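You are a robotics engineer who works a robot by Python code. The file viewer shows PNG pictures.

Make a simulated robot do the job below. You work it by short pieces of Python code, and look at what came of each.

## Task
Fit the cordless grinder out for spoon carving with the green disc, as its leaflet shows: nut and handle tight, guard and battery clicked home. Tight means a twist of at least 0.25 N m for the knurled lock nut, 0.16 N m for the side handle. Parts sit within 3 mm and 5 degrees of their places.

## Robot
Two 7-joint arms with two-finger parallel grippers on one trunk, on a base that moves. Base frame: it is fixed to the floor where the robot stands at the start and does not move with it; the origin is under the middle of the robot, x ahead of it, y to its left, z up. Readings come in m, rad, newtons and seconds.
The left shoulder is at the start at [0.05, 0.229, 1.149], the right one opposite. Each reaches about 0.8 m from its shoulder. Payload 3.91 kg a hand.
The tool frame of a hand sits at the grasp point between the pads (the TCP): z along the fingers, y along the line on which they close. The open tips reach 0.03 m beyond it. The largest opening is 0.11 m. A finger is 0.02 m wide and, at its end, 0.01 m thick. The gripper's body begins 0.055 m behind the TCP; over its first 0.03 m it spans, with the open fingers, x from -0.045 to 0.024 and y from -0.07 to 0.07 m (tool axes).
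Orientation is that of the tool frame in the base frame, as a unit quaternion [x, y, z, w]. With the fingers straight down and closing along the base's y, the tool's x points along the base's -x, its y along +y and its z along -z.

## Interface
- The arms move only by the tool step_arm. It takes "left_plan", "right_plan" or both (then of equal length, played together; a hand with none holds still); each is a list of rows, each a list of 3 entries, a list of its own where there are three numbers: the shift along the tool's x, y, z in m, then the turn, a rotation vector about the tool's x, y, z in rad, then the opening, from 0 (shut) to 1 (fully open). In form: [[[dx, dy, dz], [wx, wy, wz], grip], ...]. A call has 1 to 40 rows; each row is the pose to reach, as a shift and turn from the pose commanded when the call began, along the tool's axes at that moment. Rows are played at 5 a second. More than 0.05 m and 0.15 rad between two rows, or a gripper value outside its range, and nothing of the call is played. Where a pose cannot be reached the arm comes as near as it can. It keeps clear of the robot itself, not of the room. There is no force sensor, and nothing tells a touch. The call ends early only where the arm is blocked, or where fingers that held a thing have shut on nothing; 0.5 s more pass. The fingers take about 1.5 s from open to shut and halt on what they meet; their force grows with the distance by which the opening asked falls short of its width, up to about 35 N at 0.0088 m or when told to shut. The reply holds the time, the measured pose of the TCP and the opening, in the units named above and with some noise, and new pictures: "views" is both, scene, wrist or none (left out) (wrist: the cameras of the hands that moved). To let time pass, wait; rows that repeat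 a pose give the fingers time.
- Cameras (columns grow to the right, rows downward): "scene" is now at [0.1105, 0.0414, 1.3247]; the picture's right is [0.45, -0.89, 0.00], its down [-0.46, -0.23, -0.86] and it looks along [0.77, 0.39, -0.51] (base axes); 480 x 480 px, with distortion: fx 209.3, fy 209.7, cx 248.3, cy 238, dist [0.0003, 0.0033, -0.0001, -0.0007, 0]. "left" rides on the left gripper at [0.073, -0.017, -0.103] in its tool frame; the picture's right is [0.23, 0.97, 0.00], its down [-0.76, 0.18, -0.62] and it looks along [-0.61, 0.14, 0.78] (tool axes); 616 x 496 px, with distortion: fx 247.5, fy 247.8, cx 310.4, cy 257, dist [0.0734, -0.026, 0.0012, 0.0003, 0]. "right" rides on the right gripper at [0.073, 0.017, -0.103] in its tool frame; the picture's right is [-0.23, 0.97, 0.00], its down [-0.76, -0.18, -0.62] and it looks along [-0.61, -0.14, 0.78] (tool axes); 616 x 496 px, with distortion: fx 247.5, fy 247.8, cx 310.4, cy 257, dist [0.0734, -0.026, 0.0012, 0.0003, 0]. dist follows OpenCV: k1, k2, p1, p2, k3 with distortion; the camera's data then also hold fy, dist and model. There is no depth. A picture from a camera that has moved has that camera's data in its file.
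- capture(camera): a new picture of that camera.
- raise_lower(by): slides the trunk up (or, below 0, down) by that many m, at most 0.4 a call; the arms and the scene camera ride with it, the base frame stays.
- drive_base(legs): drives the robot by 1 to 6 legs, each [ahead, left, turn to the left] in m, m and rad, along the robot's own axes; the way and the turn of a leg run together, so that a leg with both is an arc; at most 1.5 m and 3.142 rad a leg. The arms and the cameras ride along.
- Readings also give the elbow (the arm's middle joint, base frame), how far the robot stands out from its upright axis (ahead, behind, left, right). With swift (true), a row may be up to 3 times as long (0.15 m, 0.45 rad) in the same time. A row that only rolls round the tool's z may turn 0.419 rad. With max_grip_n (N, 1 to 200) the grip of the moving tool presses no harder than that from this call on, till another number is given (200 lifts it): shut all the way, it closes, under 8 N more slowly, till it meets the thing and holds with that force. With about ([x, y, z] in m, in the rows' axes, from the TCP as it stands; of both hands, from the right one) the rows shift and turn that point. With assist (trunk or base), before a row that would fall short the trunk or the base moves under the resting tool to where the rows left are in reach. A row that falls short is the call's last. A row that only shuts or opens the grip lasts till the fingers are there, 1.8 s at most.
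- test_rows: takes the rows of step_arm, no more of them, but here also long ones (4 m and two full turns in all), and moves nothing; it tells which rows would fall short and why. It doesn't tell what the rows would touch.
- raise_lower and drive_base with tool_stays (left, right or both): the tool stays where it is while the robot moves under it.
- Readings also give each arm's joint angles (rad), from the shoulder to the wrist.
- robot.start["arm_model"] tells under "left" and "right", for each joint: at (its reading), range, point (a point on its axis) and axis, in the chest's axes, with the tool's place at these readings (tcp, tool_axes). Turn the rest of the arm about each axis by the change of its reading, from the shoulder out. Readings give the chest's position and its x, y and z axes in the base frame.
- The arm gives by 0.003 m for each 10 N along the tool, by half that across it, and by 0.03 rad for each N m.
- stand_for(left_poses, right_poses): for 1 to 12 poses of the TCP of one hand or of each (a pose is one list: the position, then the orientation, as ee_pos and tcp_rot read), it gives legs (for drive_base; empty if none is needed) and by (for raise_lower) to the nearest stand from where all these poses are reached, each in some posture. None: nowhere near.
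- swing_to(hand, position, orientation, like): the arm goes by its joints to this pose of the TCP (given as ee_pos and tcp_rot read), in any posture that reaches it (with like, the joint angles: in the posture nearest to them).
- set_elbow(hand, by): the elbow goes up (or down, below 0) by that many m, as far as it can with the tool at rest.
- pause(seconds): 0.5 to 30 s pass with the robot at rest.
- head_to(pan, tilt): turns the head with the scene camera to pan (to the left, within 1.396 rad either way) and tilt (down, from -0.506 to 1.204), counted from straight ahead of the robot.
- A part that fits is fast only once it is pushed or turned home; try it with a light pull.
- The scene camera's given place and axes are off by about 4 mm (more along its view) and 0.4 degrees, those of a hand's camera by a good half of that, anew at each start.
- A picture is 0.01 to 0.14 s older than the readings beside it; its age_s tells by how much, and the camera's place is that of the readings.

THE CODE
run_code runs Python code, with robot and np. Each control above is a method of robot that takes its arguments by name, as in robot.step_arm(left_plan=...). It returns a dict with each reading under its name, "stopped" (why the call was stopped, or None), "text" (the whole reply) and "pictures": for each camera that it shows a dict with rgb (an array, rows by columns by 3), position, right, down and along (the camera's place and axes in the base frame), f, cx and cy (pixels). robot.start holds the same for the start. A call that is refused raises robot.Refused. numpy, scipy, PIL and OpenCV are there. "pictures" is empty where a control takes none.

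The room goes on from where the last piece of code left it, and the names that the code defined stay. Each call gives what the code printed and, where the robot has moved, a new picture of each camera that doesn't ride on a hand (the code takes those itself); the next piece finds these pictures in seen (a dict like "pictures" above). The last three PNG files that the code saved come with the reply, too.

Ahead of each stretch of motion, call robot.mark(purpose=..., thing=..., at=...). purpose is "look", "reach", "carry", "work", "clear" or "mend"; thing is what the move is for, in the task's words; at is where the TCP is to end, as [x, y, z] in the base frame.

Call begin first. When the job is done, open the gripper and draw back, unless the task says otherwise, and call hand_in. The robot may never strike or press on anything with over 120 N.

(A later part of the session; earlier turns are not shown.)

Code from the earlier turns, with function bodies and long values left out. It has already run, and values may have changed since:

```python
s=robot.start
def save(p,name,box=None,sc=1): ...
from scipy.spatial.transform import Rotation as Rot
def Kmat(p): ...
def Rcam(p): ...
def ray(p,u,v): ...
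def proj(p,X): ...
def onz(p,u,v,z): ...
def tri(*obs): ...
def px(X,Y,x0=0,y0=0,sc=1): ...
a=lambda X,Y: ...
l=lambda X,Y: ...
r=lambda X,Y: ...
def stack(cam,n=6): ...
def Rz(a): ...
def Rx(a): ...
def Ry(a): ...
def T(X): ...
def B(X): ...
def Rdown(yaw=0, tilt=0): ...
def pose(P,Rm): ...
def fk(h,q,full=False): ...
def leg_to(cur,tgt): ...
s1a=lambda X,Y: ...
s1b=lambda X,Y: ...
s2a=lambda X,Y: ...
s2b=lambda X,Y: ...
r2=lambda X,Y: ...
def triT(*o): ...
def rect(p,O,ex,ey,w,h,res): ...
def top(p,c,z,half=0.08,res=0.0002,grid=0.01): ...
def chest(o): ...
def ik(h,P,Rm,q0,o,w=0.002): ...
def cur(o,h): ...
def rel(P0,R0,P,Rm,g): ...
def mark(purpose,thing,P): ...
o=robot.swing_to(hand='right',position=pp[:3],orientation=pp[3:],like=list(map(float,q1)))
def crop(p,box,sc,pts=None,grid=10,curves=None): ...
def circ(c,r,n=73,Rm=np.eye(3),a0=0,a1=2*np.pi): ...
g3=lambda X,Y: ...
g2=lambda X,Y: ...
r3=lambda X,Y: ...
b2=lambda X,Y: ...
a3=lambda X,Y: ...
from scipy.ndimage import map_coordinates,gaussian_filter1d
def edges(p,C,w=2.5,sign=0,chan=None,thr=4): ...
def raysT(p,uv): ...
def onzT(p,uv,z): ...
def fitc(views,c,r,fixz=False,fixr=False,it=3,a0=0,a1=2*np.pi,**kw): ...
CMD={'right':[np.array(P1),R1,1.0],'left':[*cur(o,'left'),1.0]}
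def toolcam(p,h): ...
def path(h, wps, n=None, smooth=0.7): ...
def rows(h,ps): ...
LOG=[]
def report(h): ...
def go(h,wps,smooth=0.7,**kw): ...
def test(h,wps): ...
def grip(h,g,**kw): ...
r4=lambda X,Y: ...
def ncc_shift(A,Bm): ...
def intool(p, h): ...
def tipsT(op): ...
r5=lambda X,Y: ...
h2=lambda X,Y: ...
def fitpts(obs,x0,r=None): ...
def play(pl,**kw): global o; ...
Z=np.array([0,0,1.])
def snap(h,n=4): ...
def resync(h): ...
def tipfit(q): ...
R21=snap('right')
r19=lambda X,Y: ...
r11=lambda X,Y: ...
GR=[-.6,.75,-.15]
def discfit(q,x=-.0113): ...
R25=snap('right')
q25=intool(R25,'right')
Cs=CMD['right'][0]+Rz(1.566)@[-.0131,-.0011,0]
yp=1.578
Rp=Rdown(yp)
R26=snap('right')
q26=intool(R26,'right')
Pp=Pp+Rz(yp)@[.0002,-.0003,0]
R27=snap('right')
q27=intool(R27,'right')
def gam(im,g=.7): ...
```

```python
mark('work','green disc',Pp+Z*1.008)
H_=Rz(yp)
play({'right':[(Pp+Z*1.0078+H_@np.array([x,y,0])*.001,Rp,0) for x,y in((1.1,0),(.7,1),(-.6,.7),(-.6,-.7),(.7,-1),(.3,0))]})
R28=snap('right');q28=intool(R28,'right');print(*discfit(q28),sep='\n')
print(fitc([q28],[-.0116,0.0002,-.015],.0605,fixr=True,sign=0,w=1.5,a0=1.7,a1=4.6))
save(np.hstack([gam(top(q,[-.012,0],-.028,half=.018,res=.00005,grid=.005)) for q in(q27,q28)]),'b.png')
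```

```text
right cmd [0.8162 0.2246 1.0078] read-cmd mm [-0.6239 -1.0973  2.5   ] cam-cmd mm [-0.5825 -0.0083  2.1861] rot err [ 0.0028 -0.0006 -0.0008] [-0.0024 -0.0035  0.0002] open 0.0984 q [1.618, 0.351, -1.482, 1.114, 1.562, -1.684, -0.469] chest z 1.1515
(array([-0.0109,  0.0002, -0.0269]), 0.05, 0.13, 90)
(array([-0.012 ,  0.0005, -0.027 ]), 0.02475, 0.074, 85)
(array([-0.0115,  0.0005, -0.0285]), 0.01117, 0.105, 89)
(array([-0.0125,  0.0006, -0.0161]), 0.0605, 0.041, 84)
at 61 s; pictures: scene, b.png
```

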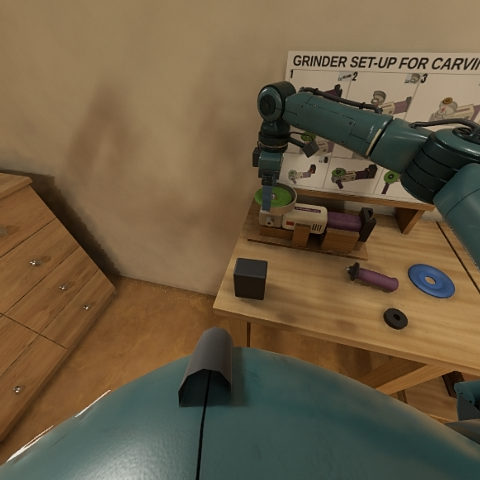

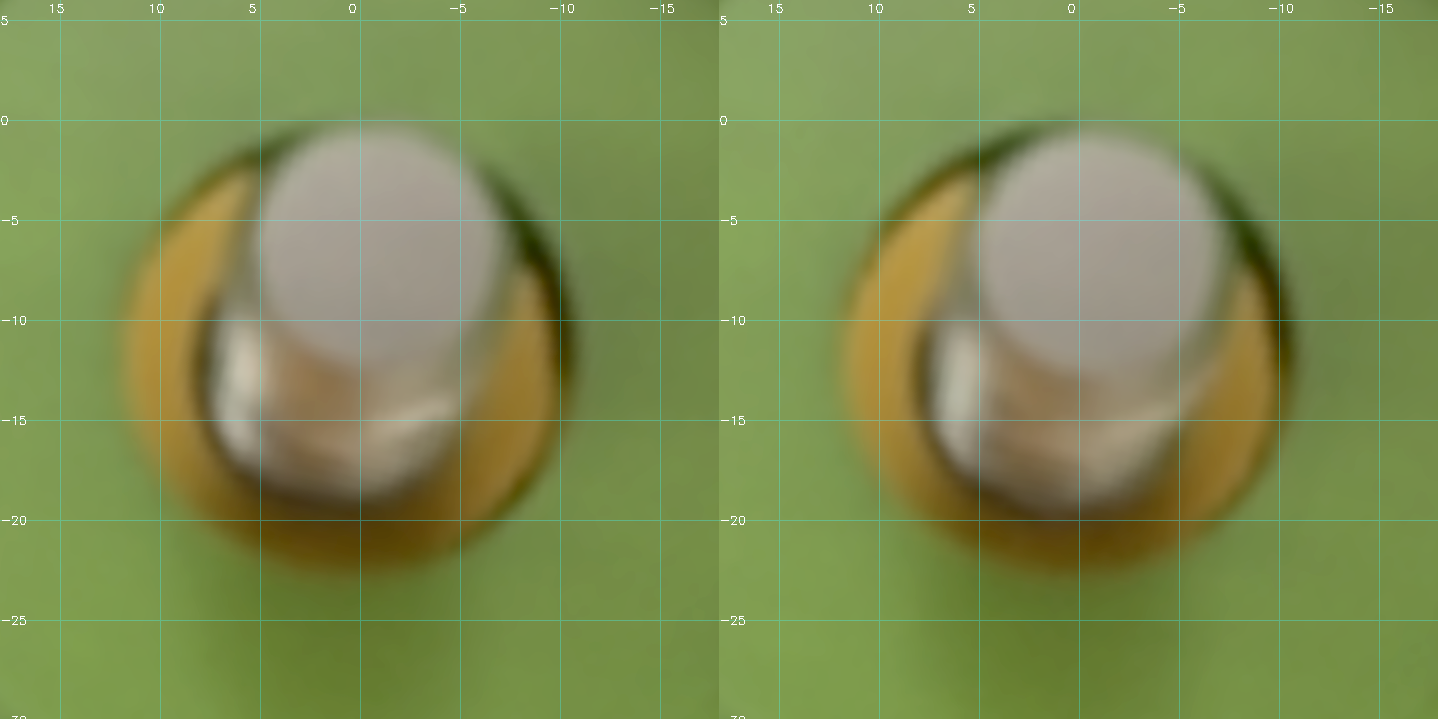

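```python
print(T(onz(R21,*px(821,458,sc=2),.8625)))
Cn=np.array([.603,-.0965,0]);yn=1.3;Rn=Rdown(yn)
mark('clear','green disc',Pp+Z*1.05)
P_=CMD['right'][0].copy();P_[2]=1.0098
play({'right':[(P_,Rp,.104/.11),(P_+H_@[.001,0,0],Rp,.107/.11),(P_+H_@[.002,0,.002],Rp,.107/.11)]})
mark('reach','lock nut',Cn+Z*.883)
go('right',[(P_+H_@[.003,0,.045],Rp,.107/.11,.015),([.69,.08,1.04],Rdown(1.45),.7,.045),(Cn+[.005,.01,.98],Rn,.56,.045),(Cn+Z*.925,Rn,.56,.025)],smooth=.9)
R29=snap('right');q29=intool(R29,'right');save(R29,'a.png',sc=2)
save(gam(top(q29,[0,0],-.0625,half=.04,res=.0001,grid=.005)),'b.png')
S5=stack('scene');save(S5,'c.png',(240,170,320,250),12)
```

```text
[ 0.6042 -0.0934  0.8625]
right cmd [0.8162 0.2266 1.0118] read-cmd mm [-0.2949  0.6231  0.6   ] cam-cmd mm [-0.5194  0.0183  1.6698] rot err [ 0.0028 -0.0006 -0.0008] [-0.     -0.0042 -0.0001] open 0.1078 q [1.62, 0.346, -1.48, 1.112, 1.562, -1.686, -0.466] chest z 1.1515
right cmd [ 0.603  -0.0965  0.925 ] read-cmd mm [-0.7304  1.1917  0.7   ] cam-cmd mm [-0.5661  0.0926  0.1083] rot err [-0.0008  0.0018  0.0049] [-0.0023  0.0011  0.0047] open 0.0617 q [1.368, 1.691, -1.532, 2.417, 1.466, -1.447, -0.225] chest z 1.151
at 66 s; pictures: scene, a.png, b.png, c.png
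```

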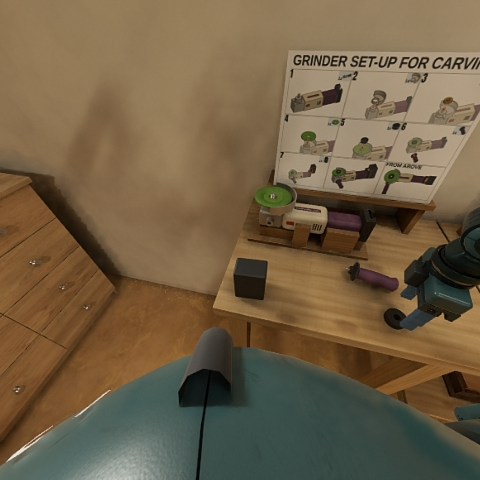

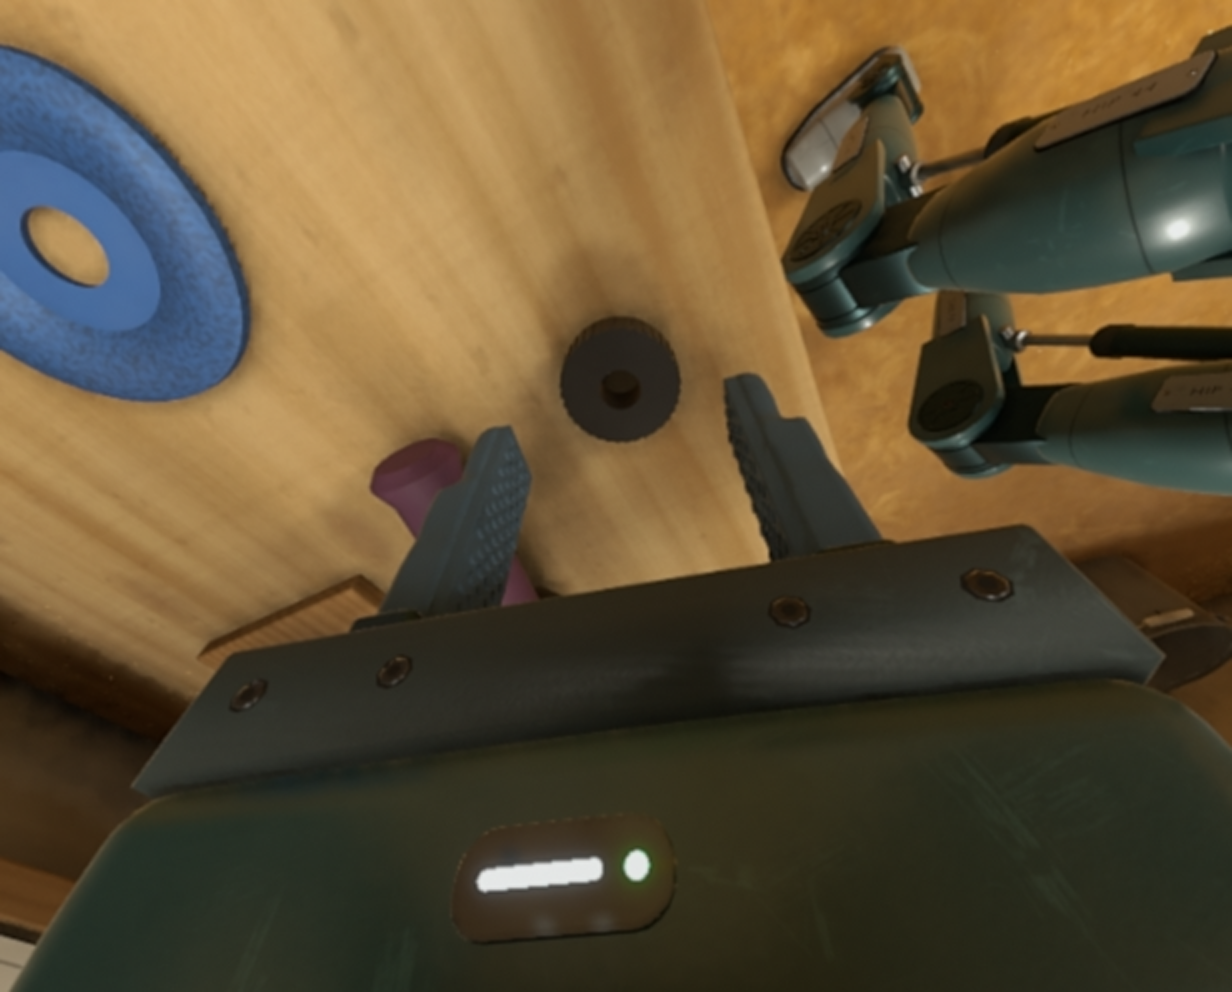

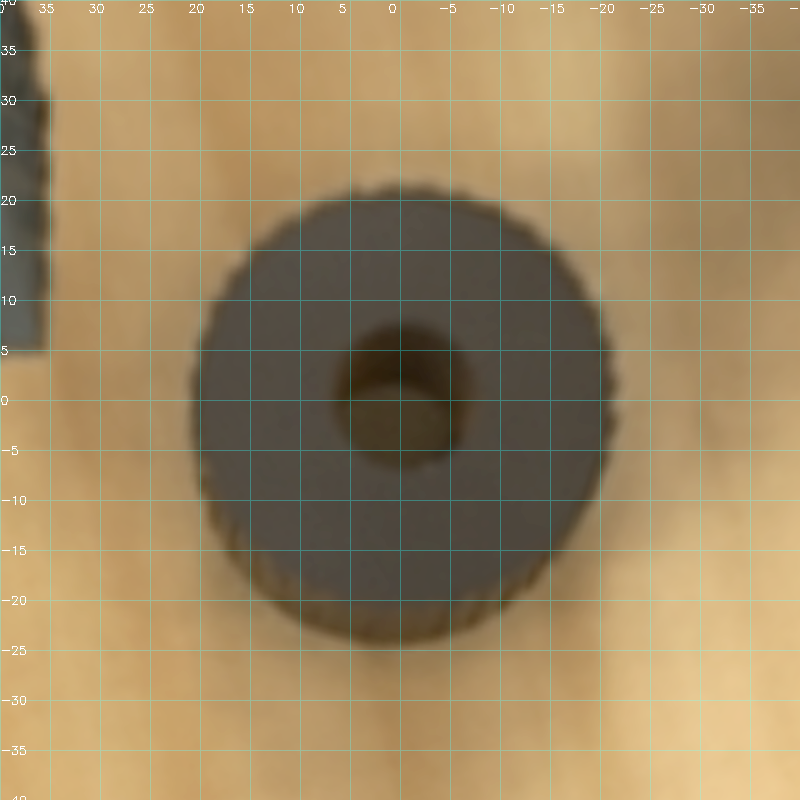

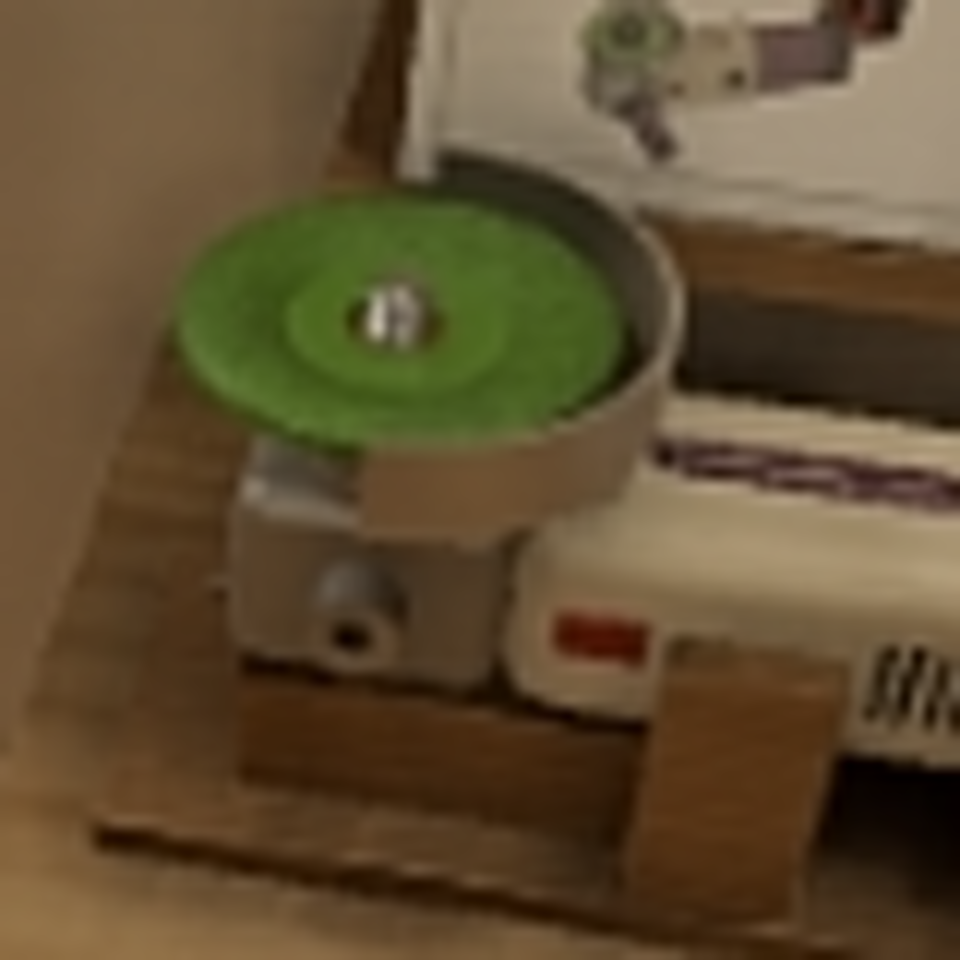

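```python
Pn=CMD['right'][0]+Rz(yn)@[-.0003,-.0004,0];Pn[2]=.8858
go('right',[(Pn,Rn,.052/.11,.015)])
R30=snap('right');q30=intool(R30,'right')
def nutfit(q,z=-.0215): return fitc([q],[0,0,z],.021,fixr=True,sign=0,w=3,a0=-1.9,a1=1.5),fitc([q],[0,0,z],.0072,fixz=True,sign=0,w=2,thr=1.5)
c=nutfit(q30);print(c)
if np.linalg.norm(c[0][0][:2])<.002:
    grip('right',0,max_grip_n=16)
R31=snap('right');q31=intool(R31,'right');print(nutfit(q31))
save(gam(top(q31,[0,0],-.0215,half=.04,res=.0001,grid=.005)),'b.png')
```

```text
right cmd [ 0.6033 -0.0969  0.8858] read-cmd mm [-0.1896 -0.1369  1.    ] cam-cmd mm [-0.0329 -0.4811  0.2048] rot err [-0.0008  0.0018 -0.0007] [-0.0015  0.0027 -0.0014] open 0.0524 q [1.279, 1.662, -1.607, 2.386, 1.349, -1.332, -0.206] chest z 1.151
((array([-0.0002,  0.0009, -0.0217]), 0.021, 0.08, 90), (array([-0.0001,  0.001 , -0.0215]), 0.00708, 0.072, 90))
right cmd [ 0.6033 -0.0969  0.8858] read-cmd mm [ 0.3001 -0.0358  1.    ] cam-cmd mm [ 0.3529 -0.3259  0.1075] rot err [-0.0008  0.0018 -0.0007] [-0.0014  0.0028 -0.0014] open 0.0412 q [1.279, 1.66, -1.606, 2.384, 1.349, -1.333, -0.206] chest z 1.151
((array([-0.0009,  0.0005, -0.0209]), 0.021, 0.082, 89), (array([-0.0001,  0.0004, -0.0215]), 0.00709, 0.065, 90))
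at 68 s; pictures: scene, b.png
```

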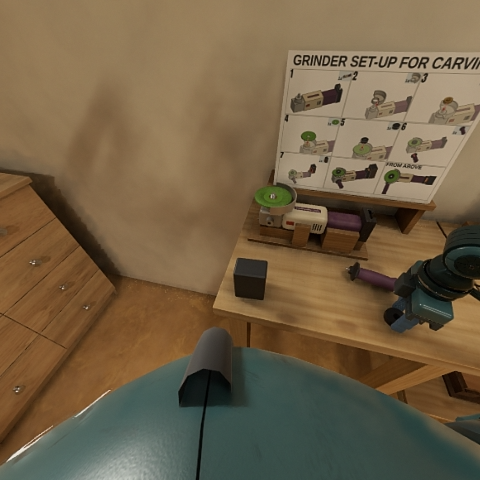

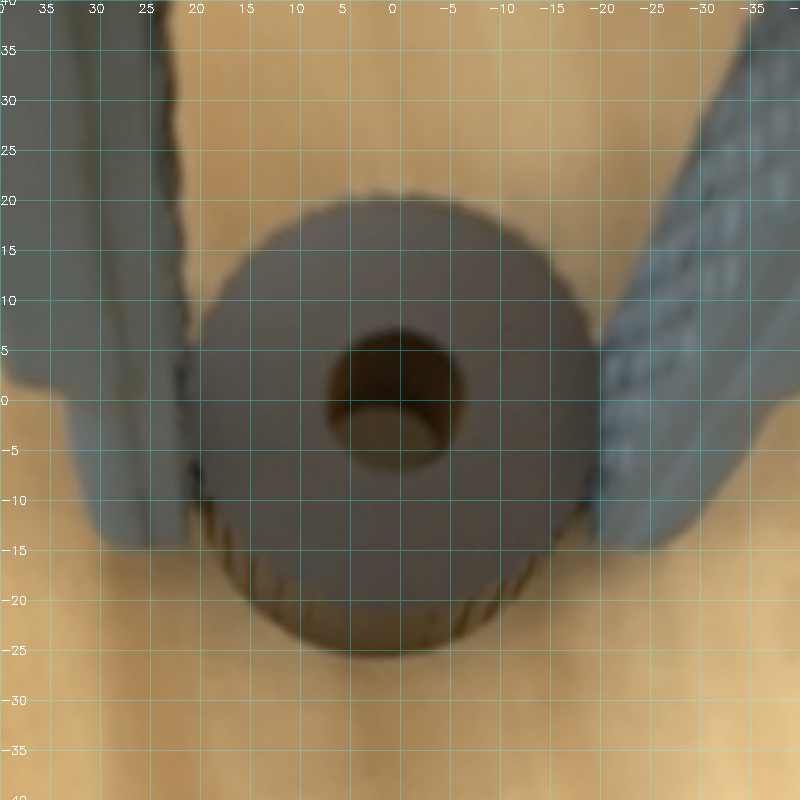

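```python
Cs=np.array([.8156,.2142,0]);noff=np.array([.0019,0,0])
def nutpose(y,z): return Cs-Rz(y)@noff+Z*z,Rdown(y)
y0=2.05
test('right',[(Pn+[.01,.01,.05],Rn),([.70,.08,1.05],Rdown(1.6)),nutpose(y0,1.05),nutpose(y0,1.03),nutpose(0.5,1.025),nutpose(-1,1.02),nutpose(-1.8,1.02)])
mark('carry','lock nut',Cs+Z*1.027)
go('right',[(Pn+[.008,.008,.05],Rn,0,.025),([.70,.08,1.05],Rdown(1.6),0,.042),(*nutpose(y0,1.052),0,.04),(*nutpose(y0,1.034),0,.008)],smooth=1)
R32=snap('right');q32=intool(R32,'right');print(nutfit(q32));save(R32,'a.png',sc=2)
def wallfit(q,y,z): return fitc([q],[0,0,z],.0605,fixr=True,sign=0,w=1.5,a0=np.pi-y+.1,a1=2*np.pi-y-.1)
print(wallfit(q32,y0,.994-1.034),fitc([q32],[0,0,.9835-1.034],.05,fixr=True,sign=-1,chan=GR,w=3,thr=2),fitc([q32],[0,0,.9832-1.034],.02475,fixz=True,fixr=True,sign=0,w=3,thr=1,a0=2,a1=4.2))
save(gam(top(q32,[0,0],-.0508,half=.07,res=.00014,grid=.005)),'b.png')
```

```text
every row is in reach
right cmd [0.8165 0.2125 1.034 ] read-cmd mm [-0.0193  0.405   1.4   ] cam-cmd mm [ 0.1466  0.055  -0.0741] rot err [-0.0029  0.0028  0.0024] [-0.003   0.0022  0.0034] open 0.0412 q [1.656, 0.379, -1.468, 1.129, 1.585, -1.731, -0.951] chest z 1.1511
((array([ 0.0003,  0.0002, -0.0223]), 0.021, 0.139, 90), (array([ 0.0003,  0.0003, -0.0215]), 0.00681, 0.101, 84))
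(array([-0.0002, -0.0002, -0.0401]), 0.0605, 0.045, 88) (array([ 0.0016, -0.0009, -0.051 ]), 0.05, 0.136, 74) (array([ 0.0001, -0.0005, -0.0508]), 0.02475, 0.124, 90)
at 72 s; pictures: scene, a.png, b.png
```

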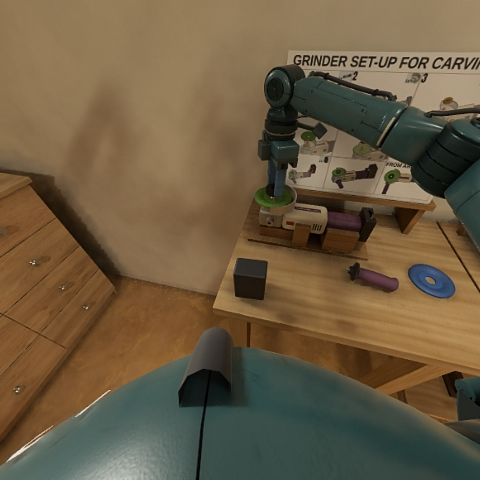

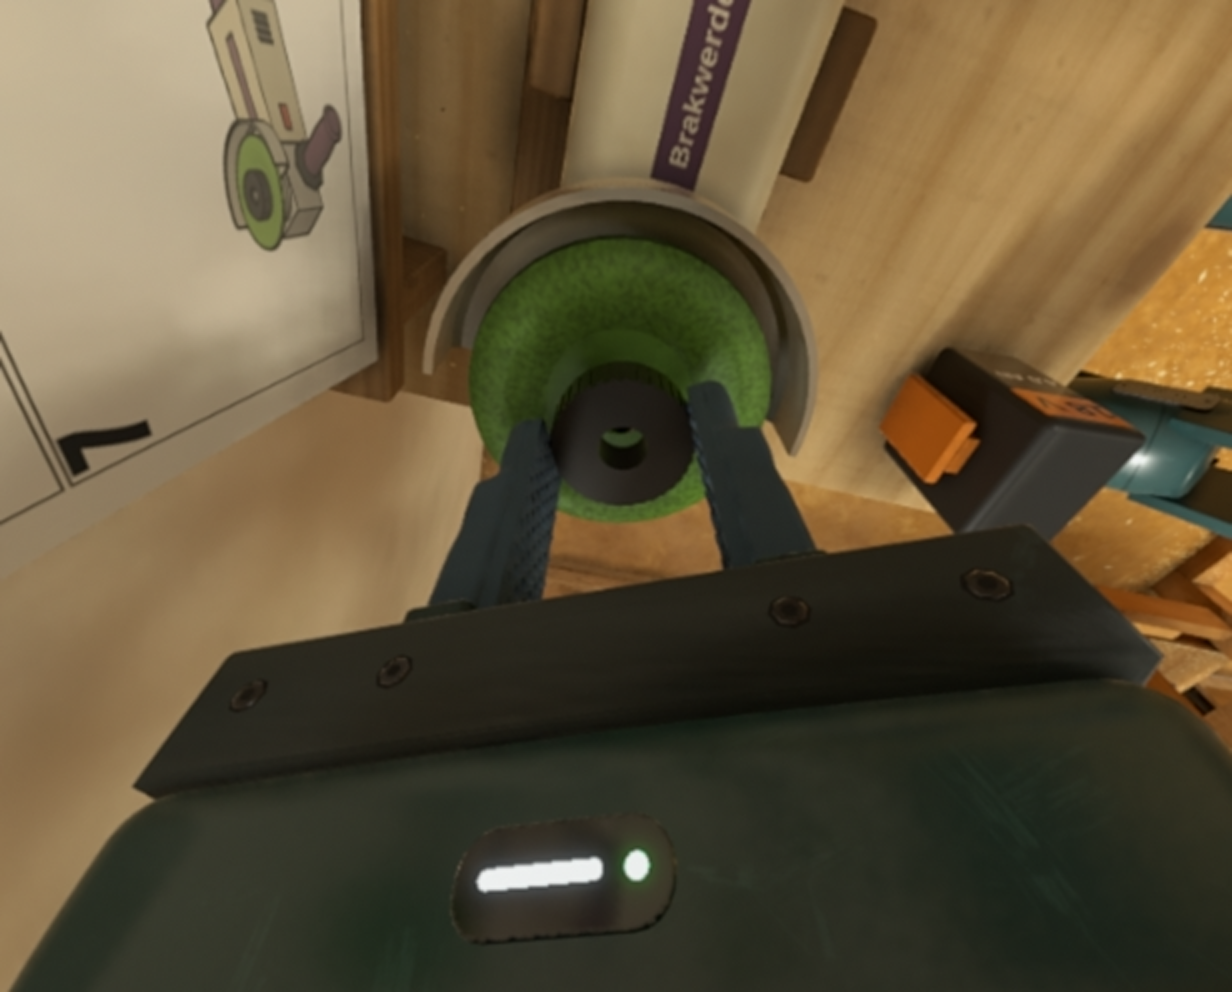

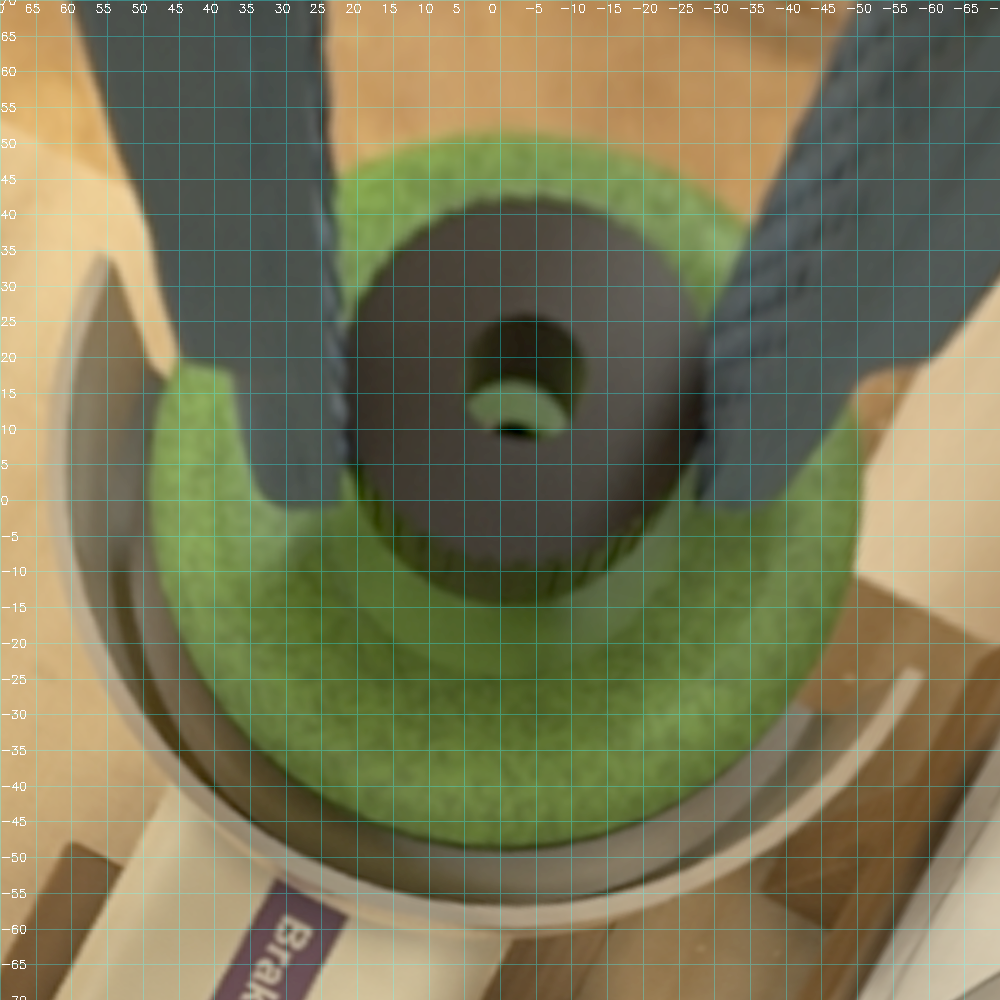

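```python
Cs=Cs+Rz(y0)@[.0001,-.0006,0];print(Cs)
go('right',[(*nutpose(y0,1.032),0,.002),(*nutpose(y0,1.0235),0,.0025)])
R33=snap('right');q33=intool(R33,'right');print(nutfit(q33),wallfit(q33,y0,.994-o['right_ee_pos'][2]))
save(gam(crop(R33,(200,80,420,290),5)),'a.png')
```

```text
[0.8161 0.2146 0.    ]
right cmd [0.817  0.2129 1.0235] read-cmd mm [-1.3733 -1.0992  4.3   ] cam-cmd mm [-0.2746  0.2917  3.6449] rot err [-0.0028 -0.0001  0.0024] [-0.0031 -0.0016  0.0009] open 0.0411 q [1.642, 0.38, -1.468, 1.134, 1.574, -1.719, -0.948] chest z 1.1511
((array([ 0.0003,  0.0002, -0.023 ]), 0.021, 0.14, 90), (array([-0.0006,  0.0004, -0.0215]), 0.00703, 0.066, 90)) (array([-0.0001,  0.0002, -0.033 ]), 0.0605, 0.046, 88)
at 74 s; pictures: scene, a.png
```

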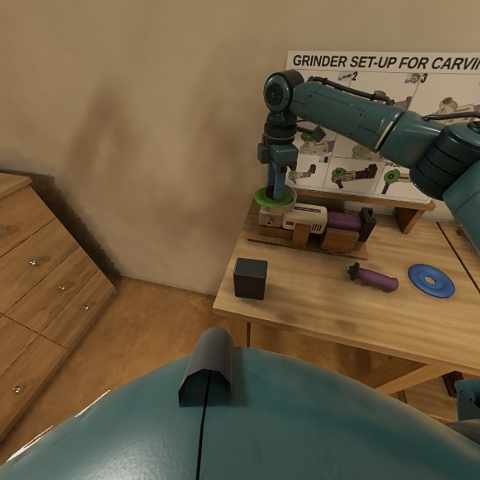

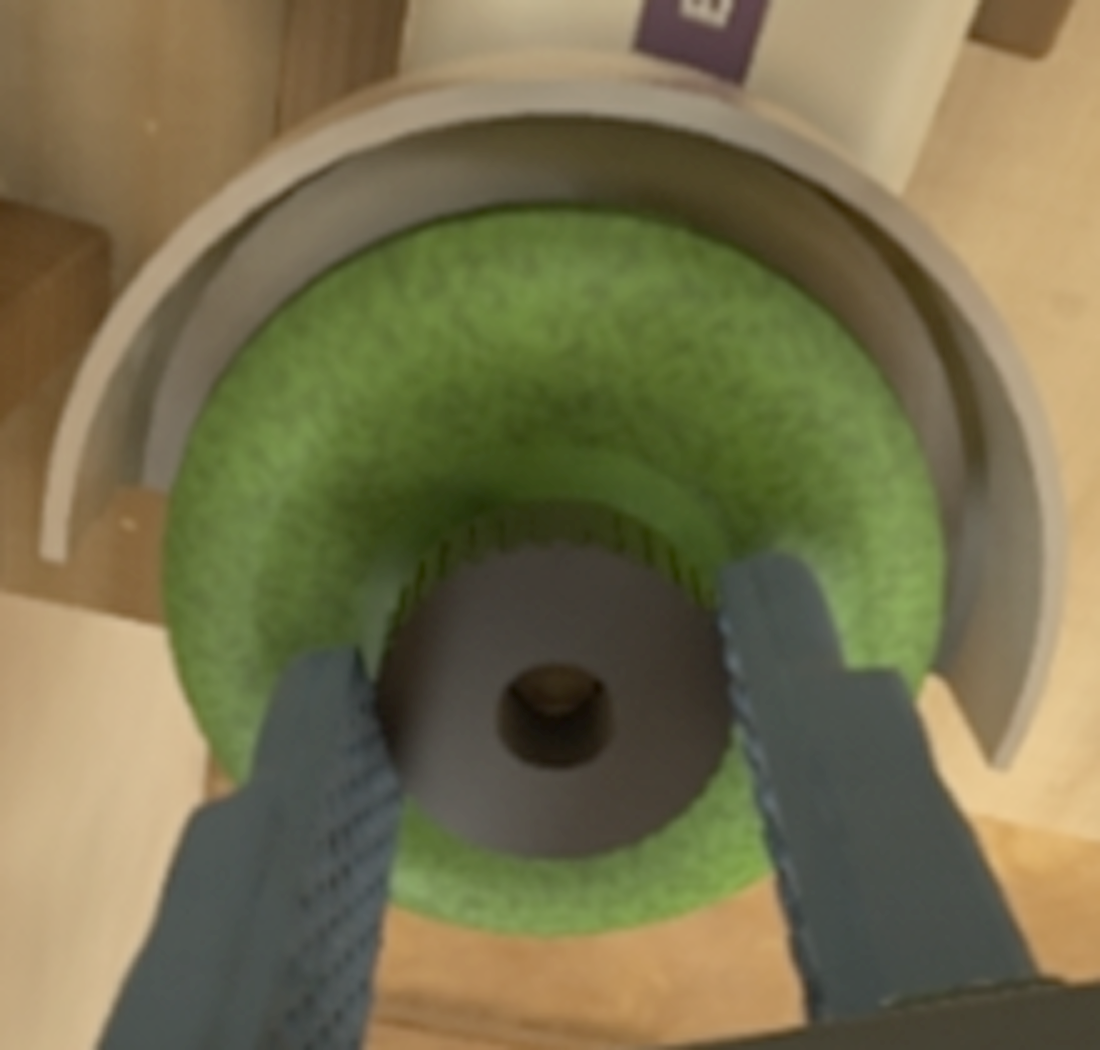

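```python
def roll(h,ang,g,about=None,step=.39,dz=0,pre=[],post=[],**kw):
    # turn about the tool's z (through 'about'); pre/post: grip-only rows before/after
    global o
    n=int(np.ceil(abs(ang)/step+.6));w=np.ones(n)
    if n>2: w[0]=w[-1]=.7
    f=np.cumsum(w)/w.sum()
    rs=[[[0,0,0],[0,0,0],float(x)] for x in pre]+[[[0,0,float(dz*k)],[0,0,float(ang*k)],float(g)] for k in f]+[[[0,0,float(dz)],[0,0,float(ang)],float(x)] for x in post]
    if about is not None: kw['about']=list(map(float,about))
    o=robot.step_arm(**{h+'_plan':rs},views='none',**kw)
    extra=[x for x in o['text'].split('\n') if x.split(':')[0] not in s and 'joints allow' not in x]
    if o['stopped'] or extra: print('!!',o['stopped'],extra)
    P,Rm,_=CMD[h];ab=np.zeros(3) if about is None else np.array(about);R2_=Rm@Rz(ang)
    CMD[h]=[P+Rm@ab+Rm[:,2]*dz-R2_@ab,R2_,rs[-1][2]];report(h)
mark('work','lock nut',Cs+Z*1.019)
ab=[-.0019,0,0]
roll('right',3.8,0,about=ab)
y=y0-3.8
R34=snap('right');q34=intool(R34,'right');print(nutfit(q34))
save(R34,'a.png',sc=2)
```

```text
right cmd [0.8164 0.2164 1.0235] read-cmd mm [-0.9044  0.1301  3.6   ] cam-cmd mm [-0.8808 -0.4005  2.164 ] rot err [-0.0009 -0.0027 -0.0026] [ 0.0004 -0.0002 -0.002 ] open 0.0406 q [1.651, 0.375, -1.482, 1.133, 1.587, -1.707, 2.859] chest z 1.1496
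((array([-0.    ,  0.0004, -0.0208]), 0.021, 0.153, 81), (array([ 0.0005,  0.0004, -0.0215]), 0.00719, 0.117, 89))
at 77 s; pictures: scene, a.png
```

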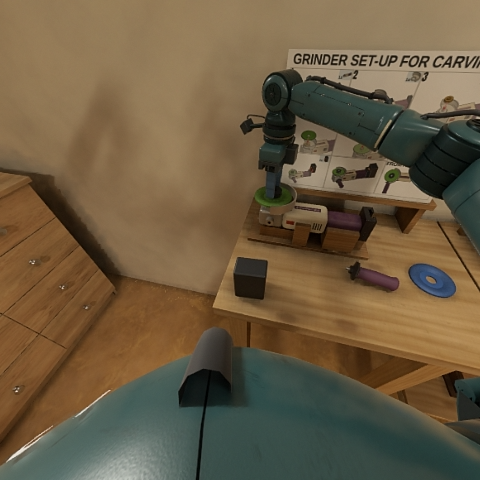

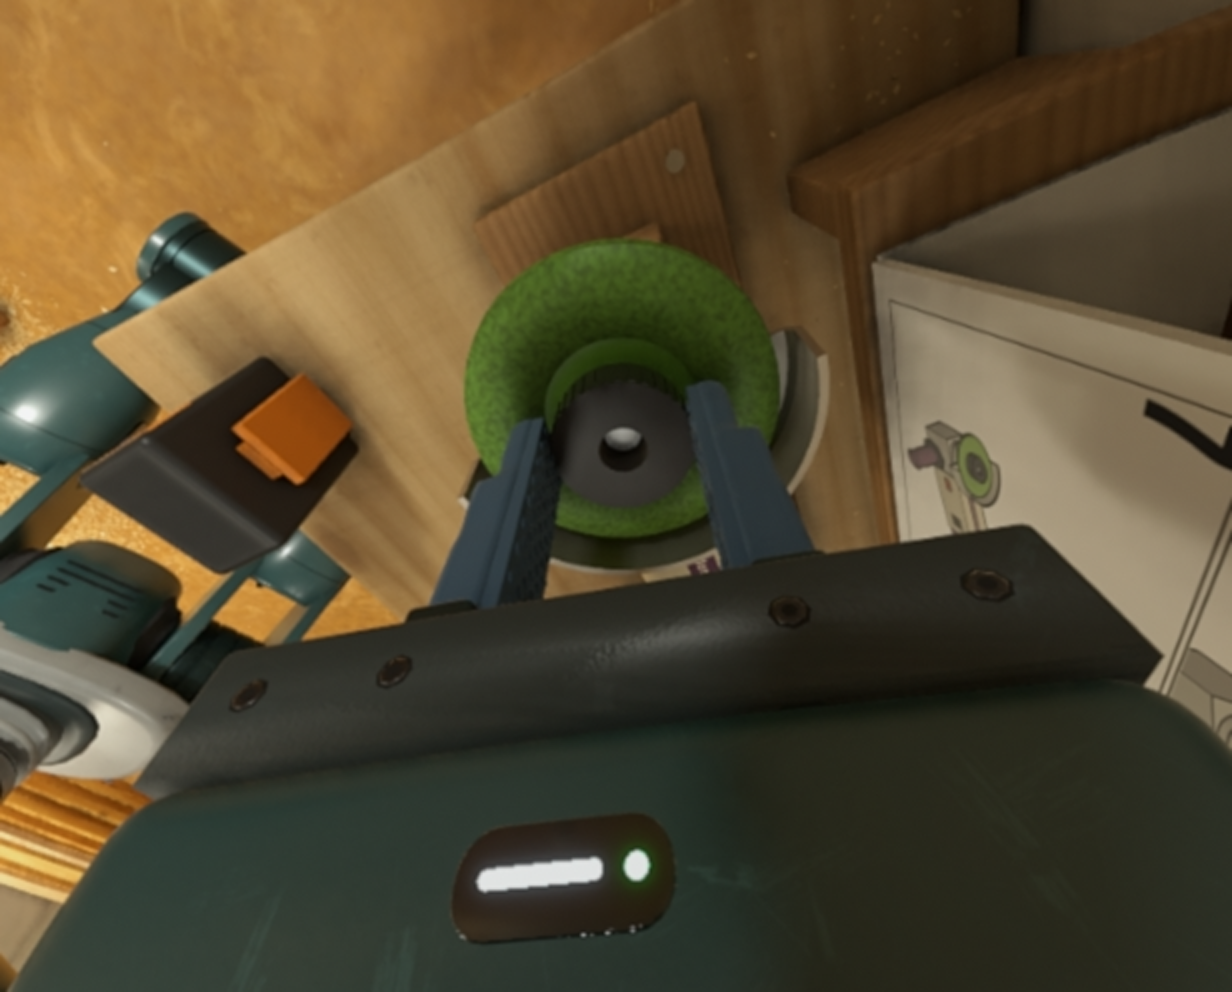

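```python
def nutgap(p):
    q=intool(p,'right');zt_=toolcam(p,'right')[0][2]
    dsc=fitc([q],[0,0,.9832-zt_],.02475,fixr=True,sign=0,w=2.5,thr=1,a0=2.1,a1=4.1)
    rim=fitc([q],[.001,0,.983-zt_],.05,fixr=True,sign=-1,chan=GR,w=3,thr=2)
    return rim
print(nutgap(R33),nutgap(R34))
try:
    roll('right',-3.9,.053/.11,about=ab,pre=[.053/.11],dz=-.0002)
    DZ=1
except robot.Refused as e:
    print(e);DZ=0
    roll('right',-3.9,.053/.11,about=ab,pre=[.053/.11])
R35=snap('right');q35=intool(R35,'right');c=nutfit(q35,-.0195);print(c,wallfit(q35,2.15,-.03))
if np.linalg.norm(c[1][0][:2])<.002:
    roll('right',3.98,0,about=ab,pre=[0],dz=.0012*DZ)
R36=snap('right');q36=intool(R36,'right');print(nutfit(q36,-.0195),nutgap(R36))
save(np.hstack([gam(crop(p,(265,165,355,265),4)) for p in(R33,R34,R35,R36)]),'a.png')
```

```text
(array([ 0.0017, -0.0005, -0.0438]), 0.05, 0.139, 75) (array([ 0.0006,  0.0002, -0.041 ]), 0.05, 0.364, 72)
right cmd [0.8171 0.213  1.0237] read-cmd mm [ 0.858  -0.3333  1.2   ] cam-cmd mm [ 0.4769 -0.5469  1.1011] rot err [0.     0.     0.0068] [ 0.0001 -0.0003  0.0041] open 0.0526 q [1.634, 0.382, -1.456, 1.136, 1.566, -1.721, -1.052] chest z 1.15
((array([-0.0006,  0.0008, -0.0196]), 0.021, 0.138, 90), (array([-0.0003,  0.0008, -0.0195]), 0.00702, 0.12, 90)) (array([ 0.0001,  0.0007, -0.0299]), 0.0605, 0.041, 89)
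right cmd [0.8166 0.2164 1.0225] read-cmd mm [-0.6802 -0.4543  0.5   ] cam-cmd mm [ 0.6501 -1.0707  1.2989] rot err [0.001  0.0027 0.0005] [-0.0001  0.0027  0.0001] open 0.0385 q [1.641, 0.375, -1.473, 1.131, 1.578, -1.71, 2.936] chest z 1.1499
((array([ 0.0036, -0.0004, -0.0255]), 0.021, 0.185, 85), (array([-0.001 ,  0.0005, -0.0195]), 0.00715, 0.122, 86)) (array([-0.0004,  0.0001, -0.0384]), 0.05, 0.316, 73)
at 83 s; pictures: scene, a.png
```

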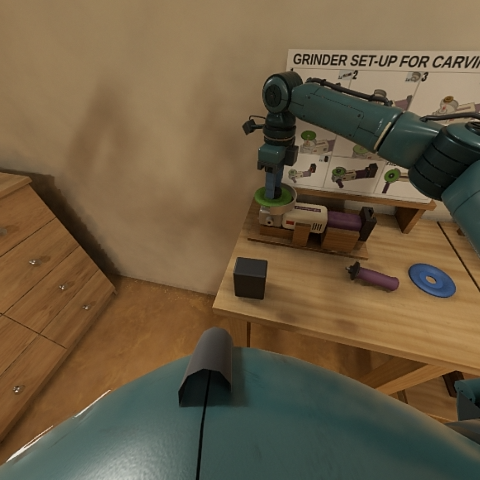

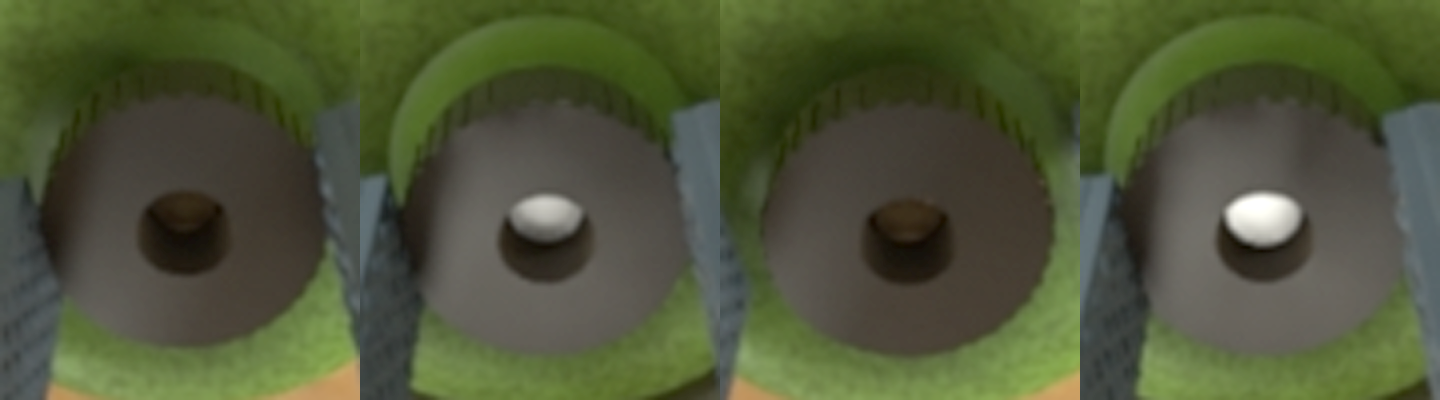

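```python
def bore(p,z=-.020):
    q=intool(p,'right');h=fitc([q],[0,.0004,z],.0071,fixz=True,fixr=True,sign=1,w=2,thr=1.5,a0=-1.3,a1=1.3)
    best=None
    t=fitc([q],[-.004,.0012,z],.0054,fixz=True,fixr=True,sign=-1,w=4,thr=2,a0=-1.3,a1=1.0)
    dx=h[0][0]-t[0][0];D=.103-z
    return round(1e3*dx/(.073+t[0][0])*D,2),h[0],t[0]
for p_ in(R33,R34,R35,R36): print(bore(p_))
save(np.hstack([gam(top(intool(p_,'right'),[-.004,0],-.020,half=.03,res=.00009,grid=.005)) for p_ in(R34,R36)]),'a.png')
```

```text
Traceback (most recent call last):
  File "code13", line 30, in fitc
    q=least_squares(f,np.r_[c,r],loss='cauchy',f_scale=.3,x_scale=1e-3)
  File "code13", line 29, in f
    return np.concatenate([np.linalg.norm(onzT(p,e,z)[:,:2]-x[:2],axis=1)-rr for p,e in zip(views,E)])*1000
                                          ~~~~^^^^^^^
  File "code13", line 22, in onzT
    o_,d=raysT(p,uv);return o_+d*((z-o_[2])/d[:,2])[:,None]
         ~~~~~^^^^^^
  File "code13", line 19, in raysT
    x=cv2.undistortPointsIter(np.array(uv,float).reshape(-1,1,2),Kmat(p),np.array(p['dist'],float),None,None,(3,100,1e-9))[:,0]
      ~~~~~~~~~~~~~~~~~~~~~~~^^^^^^^^^^^^^^^^^^^^^^^^^^^^^^^^^^^^^^^^^^^^^^^^^^^^^^^^^^^^^^^^^^^^^^^^^^^^^^^^^^^^^^^^^^^^^
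cv2.error: OpenCV(4.12.0) /io/opencv/modules/calib3d/src/undistort.dispatch.cpp:347: error: (-215:Assertion failed) CV_IS_MAT(_src) && CV_IS_MAT(_dst) && (_src->rows == 1 || _src->cols == 1) && (_dst->rows == 1 || _dst->cols == 1) && _src->cols + _src->rows - 1 == _dst->rows + _dst->cols - 1 && (CV_MAT_TYPE(_src->type) == CV_32FC2 || CV_MAT_TYPE(_src->type) == CV_64FC2) && (CV_MAT_TYPE(_dst->type) == CV_32FC2 || CV_MAT_TYPE(_dst->type) == CV_64FC2) in function 'cvUndistortPointsInternal'
at 83 s; pictures: none, as the robot has not moved
```

```python
def bore(p,z=-.020):
    q=intool(p,'right');dv=np.array([.073,-.0166,0]);dv/=np.linalg.norm(dv);nv=np.array([-dv[1],dv[0],0])
    ss=np.arange(-.012,.012,.00005);g=q['rgb'].astype(float).mean(2)
    pr=np.mean([(lambda uv:map_coordinates(g,[uv[:,1],uv[:,0]],order=3))(proj(q,B(np.array([0,.0004,z])+ss[:,None]*dv+k*nv))) for k in(-.001,0,.001)],0)
    dd=gaussian_filter1d(pr,6,order=1)
    far=ss[ss>.0045][dd[ss>.0045].argmax()];m=(ss>-.003)&(ss<far-.0008);t=ss[m][dd[m].argmin()]
    dx=(far-.0071)-(t-.0054)
    return 'depth mm',round(1e3*dx/(.0749+t)*(.103-z),2),round(far*1e3,2),round(t*1e3,2)
for p_ in(R33,R34,R35,R36): print(bore(p_))
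save(np.hstack([gam(top(intool(p_,'right'),[-.004,0],-.020,half=.03,res=.00009,grid=.005)) for p_ in(R34,R36)]),'a.png')
```

```text
('depth mm', np.float64(9.98), np.float64(5.4), np.float64(-2.2))
('depth mm', np.float64(13.68), np.float64(6.75), np.float64(-2.95))
('depth mm', np.float64(9.6), np.float64(6.95), np.float64(-0.55))
('depth mm', np.float64(8.04), np.float64(6.65), np.float64(0.05))
at 83 s; pictures: a.png
```

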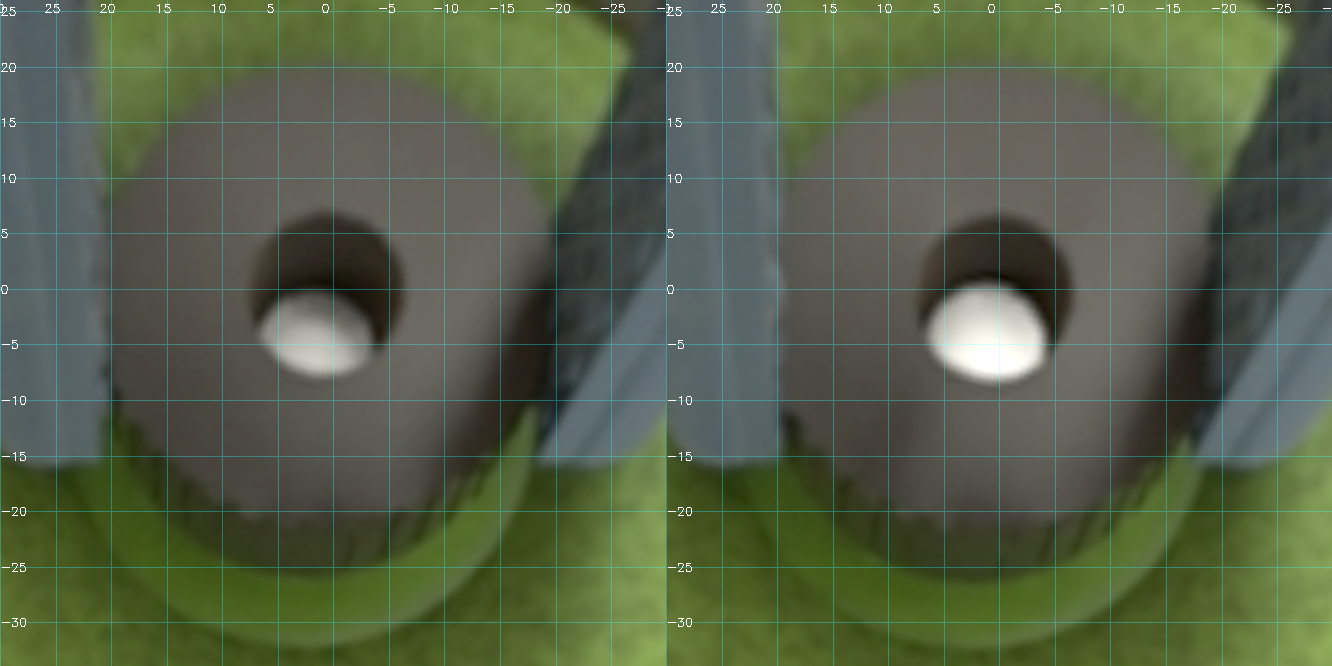

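```python
def yawerr(h): return Rot.from_matrix(LOG[-1][2].T@LOG[-1][6]).as_rotvec()[2],Rot.from_matrix(LOG[-1][2].T@LOG[-1][4]).as_rotvec()[2]
NP=[R36]
for k in range(2):
    roll('right',-3.93,.053/.11,about=ab,pre=[.053/.11],dz=-.0002)
    roll('right',3.93,0,about=ab,pre=[0],dz=.0013)
    NP.append(snap('right'));print(bore(NP[-1]),yawerr('right'))
    if o['stopped'] or yawerr('right')[0]<-.008: break
save(np.hstack([gam(top(intool(p_,'right'),[-.004,0],-.020,half=.03,res=.00009,grid=.005)) for p_ in NP[-2:]]),'a.png')
```

```text
right cmd [0.817  0.2129 1.0227] read-cmd mm [ 0.0446 -0.3044  0.1   ] cam-cmd mm [ 0.1388 -0.0132  1.5232] rot err [0.0028 0.0001 0.0049] [ 0.0006 -0.0008  0.0022] open 0.0535 q [1.635, 0.384, -1.471, 1.14, 1.574, -1.707, -0.998] chest z 1.1521
right cmd [0.8166 0.2164 1.0214] read-cmd mm [-1.7607 -0.1667  1.1   ] cam-cmd mm [ 0.0292 -1.2357 -0.4721] rot err [-0.0035  0.0028 -0.001 ] [-0.0031  0.0035 -0.0006] open 0.0384 q [1.627, 0.372, -1.457, 1.127, 1.562, -1.719, 2.936] chest z 1.1513
('depth mm', np.float64(6.83), np.float64(6.6), np.float64(0.7)) (np.float64(0.0005604168778008523), np.float64(0.0010124521075359563))
right cmd [0.817  0.2129 1.0216] read-cmd mm [-0.6687 -0.4108  0.9   ] cam-cmd mm [ 0.6235  0.7599 -0.0116] rot err [0.0013 0.0015 0.0005] [ 0.0029 -0.0008 -0.0015] open 0.0535 q [1.627, 0.386, -1.454, 1.143, 1.562, -1.717, -0.995] chest z 1.1501
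right cmd [0.8166 0.2164 1.0203] read-cmd mm [-0.7387  0.1258  1.2   ] cam-cmd mm [-0.2428 -0.3307 -0.0034] rot err [-0.0027  0.001  -0.0023] [-0.0043  0.0032 -0.0006] open 0.0387 q [1.635, 0.374, -1.478, 1.129, 1.576, -1.705, 2.936] chest z 1.15
('depth mm', np.float64(5.47), np.float64(6.7), np.float64(1.6)) (np.float64(0.000649654640963541), np.float64(0.002294532858278715))
at 97 s; pictures: scene, a.png
```

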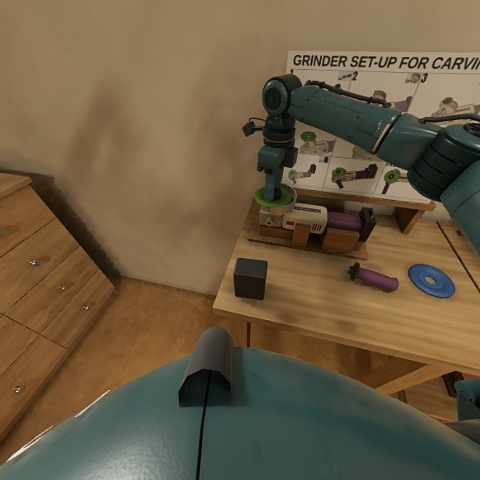

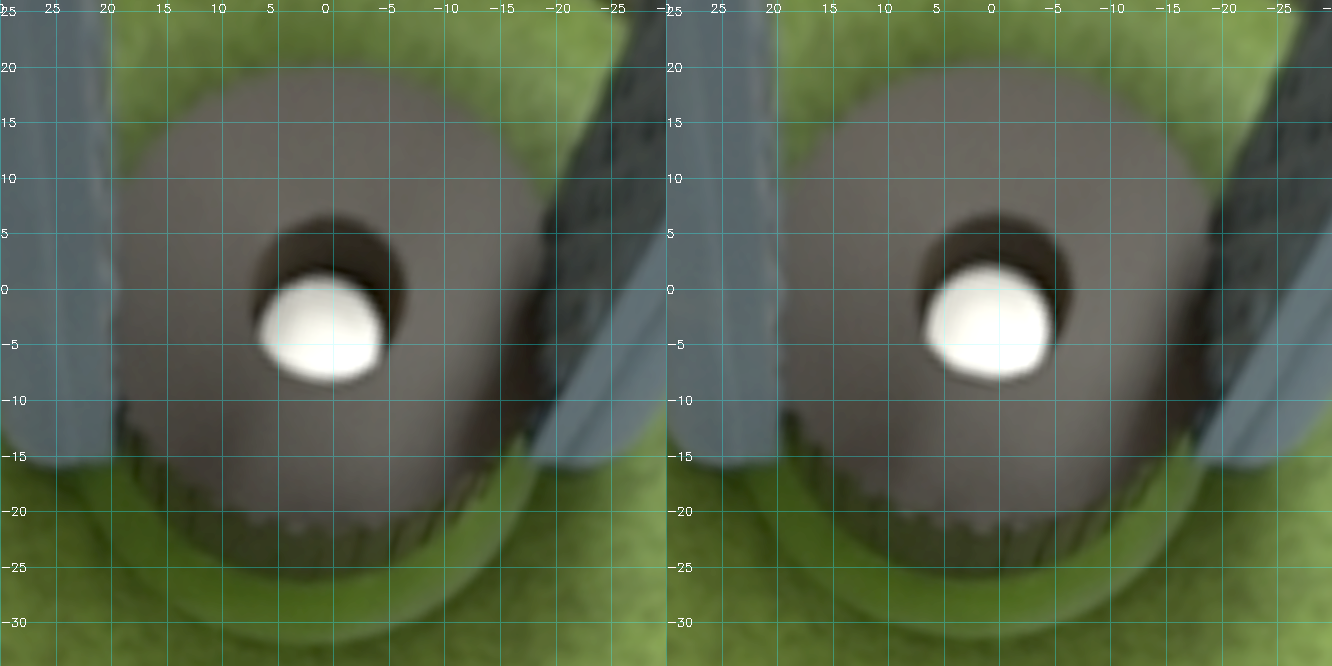

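```python
roll('right',-3.93,.053/.11,about=ab,pre=[.053/.11],dz=-.0004)
roll('right',3.93,0,about=ab,pre=[0],dz=.00125)
NP.append(snap('right'));print(bore(NP[-1]),yawerr('right'))
save(np.hstack([gam(top(intool(p_,'right'),[-.004,0],-.020,half=.03,res=.00009,grid=.005)) for p_ in NP[-2:]]),'a.png')
```

```text
right cmd [0.817  0.2129 1.0207] read-cmd mm [-0.9348 -0.5065  0.    ] cam-cmd mm [-0.4739 -1.1977  0.2258] rot err [ 0.0043 -0.0012  0.003 ] [0.0003 0.0002 0.0036] open 0.0535 q [1.627, 0.387, -1.463, 1.145, 1.566, -1.709, -0.997] chest z 1.1501
right cmd [0.8166 0.2164 1.0194] read-cmd mm [-1.7659  0.0568  1.05  ] cam-cmd mm [ 0.5078 -0.3243  0.8554] rot err [-0.0036 -0.0017 -0.0038] [-0.0037  0.0016 -0.0026] open 0.0383 q [1.634, 0.374, -1.475, 1.131, 1.574, -1.707, 2.939] chest z 1.1502
('depth mm', np.float64(4.3), np.float64(6.75), np.float64(2.35)) (np.float64(0.002643799509757142), np.float64(0.0038288189662840687))
at 104 s; pictures: scene, a.png
```

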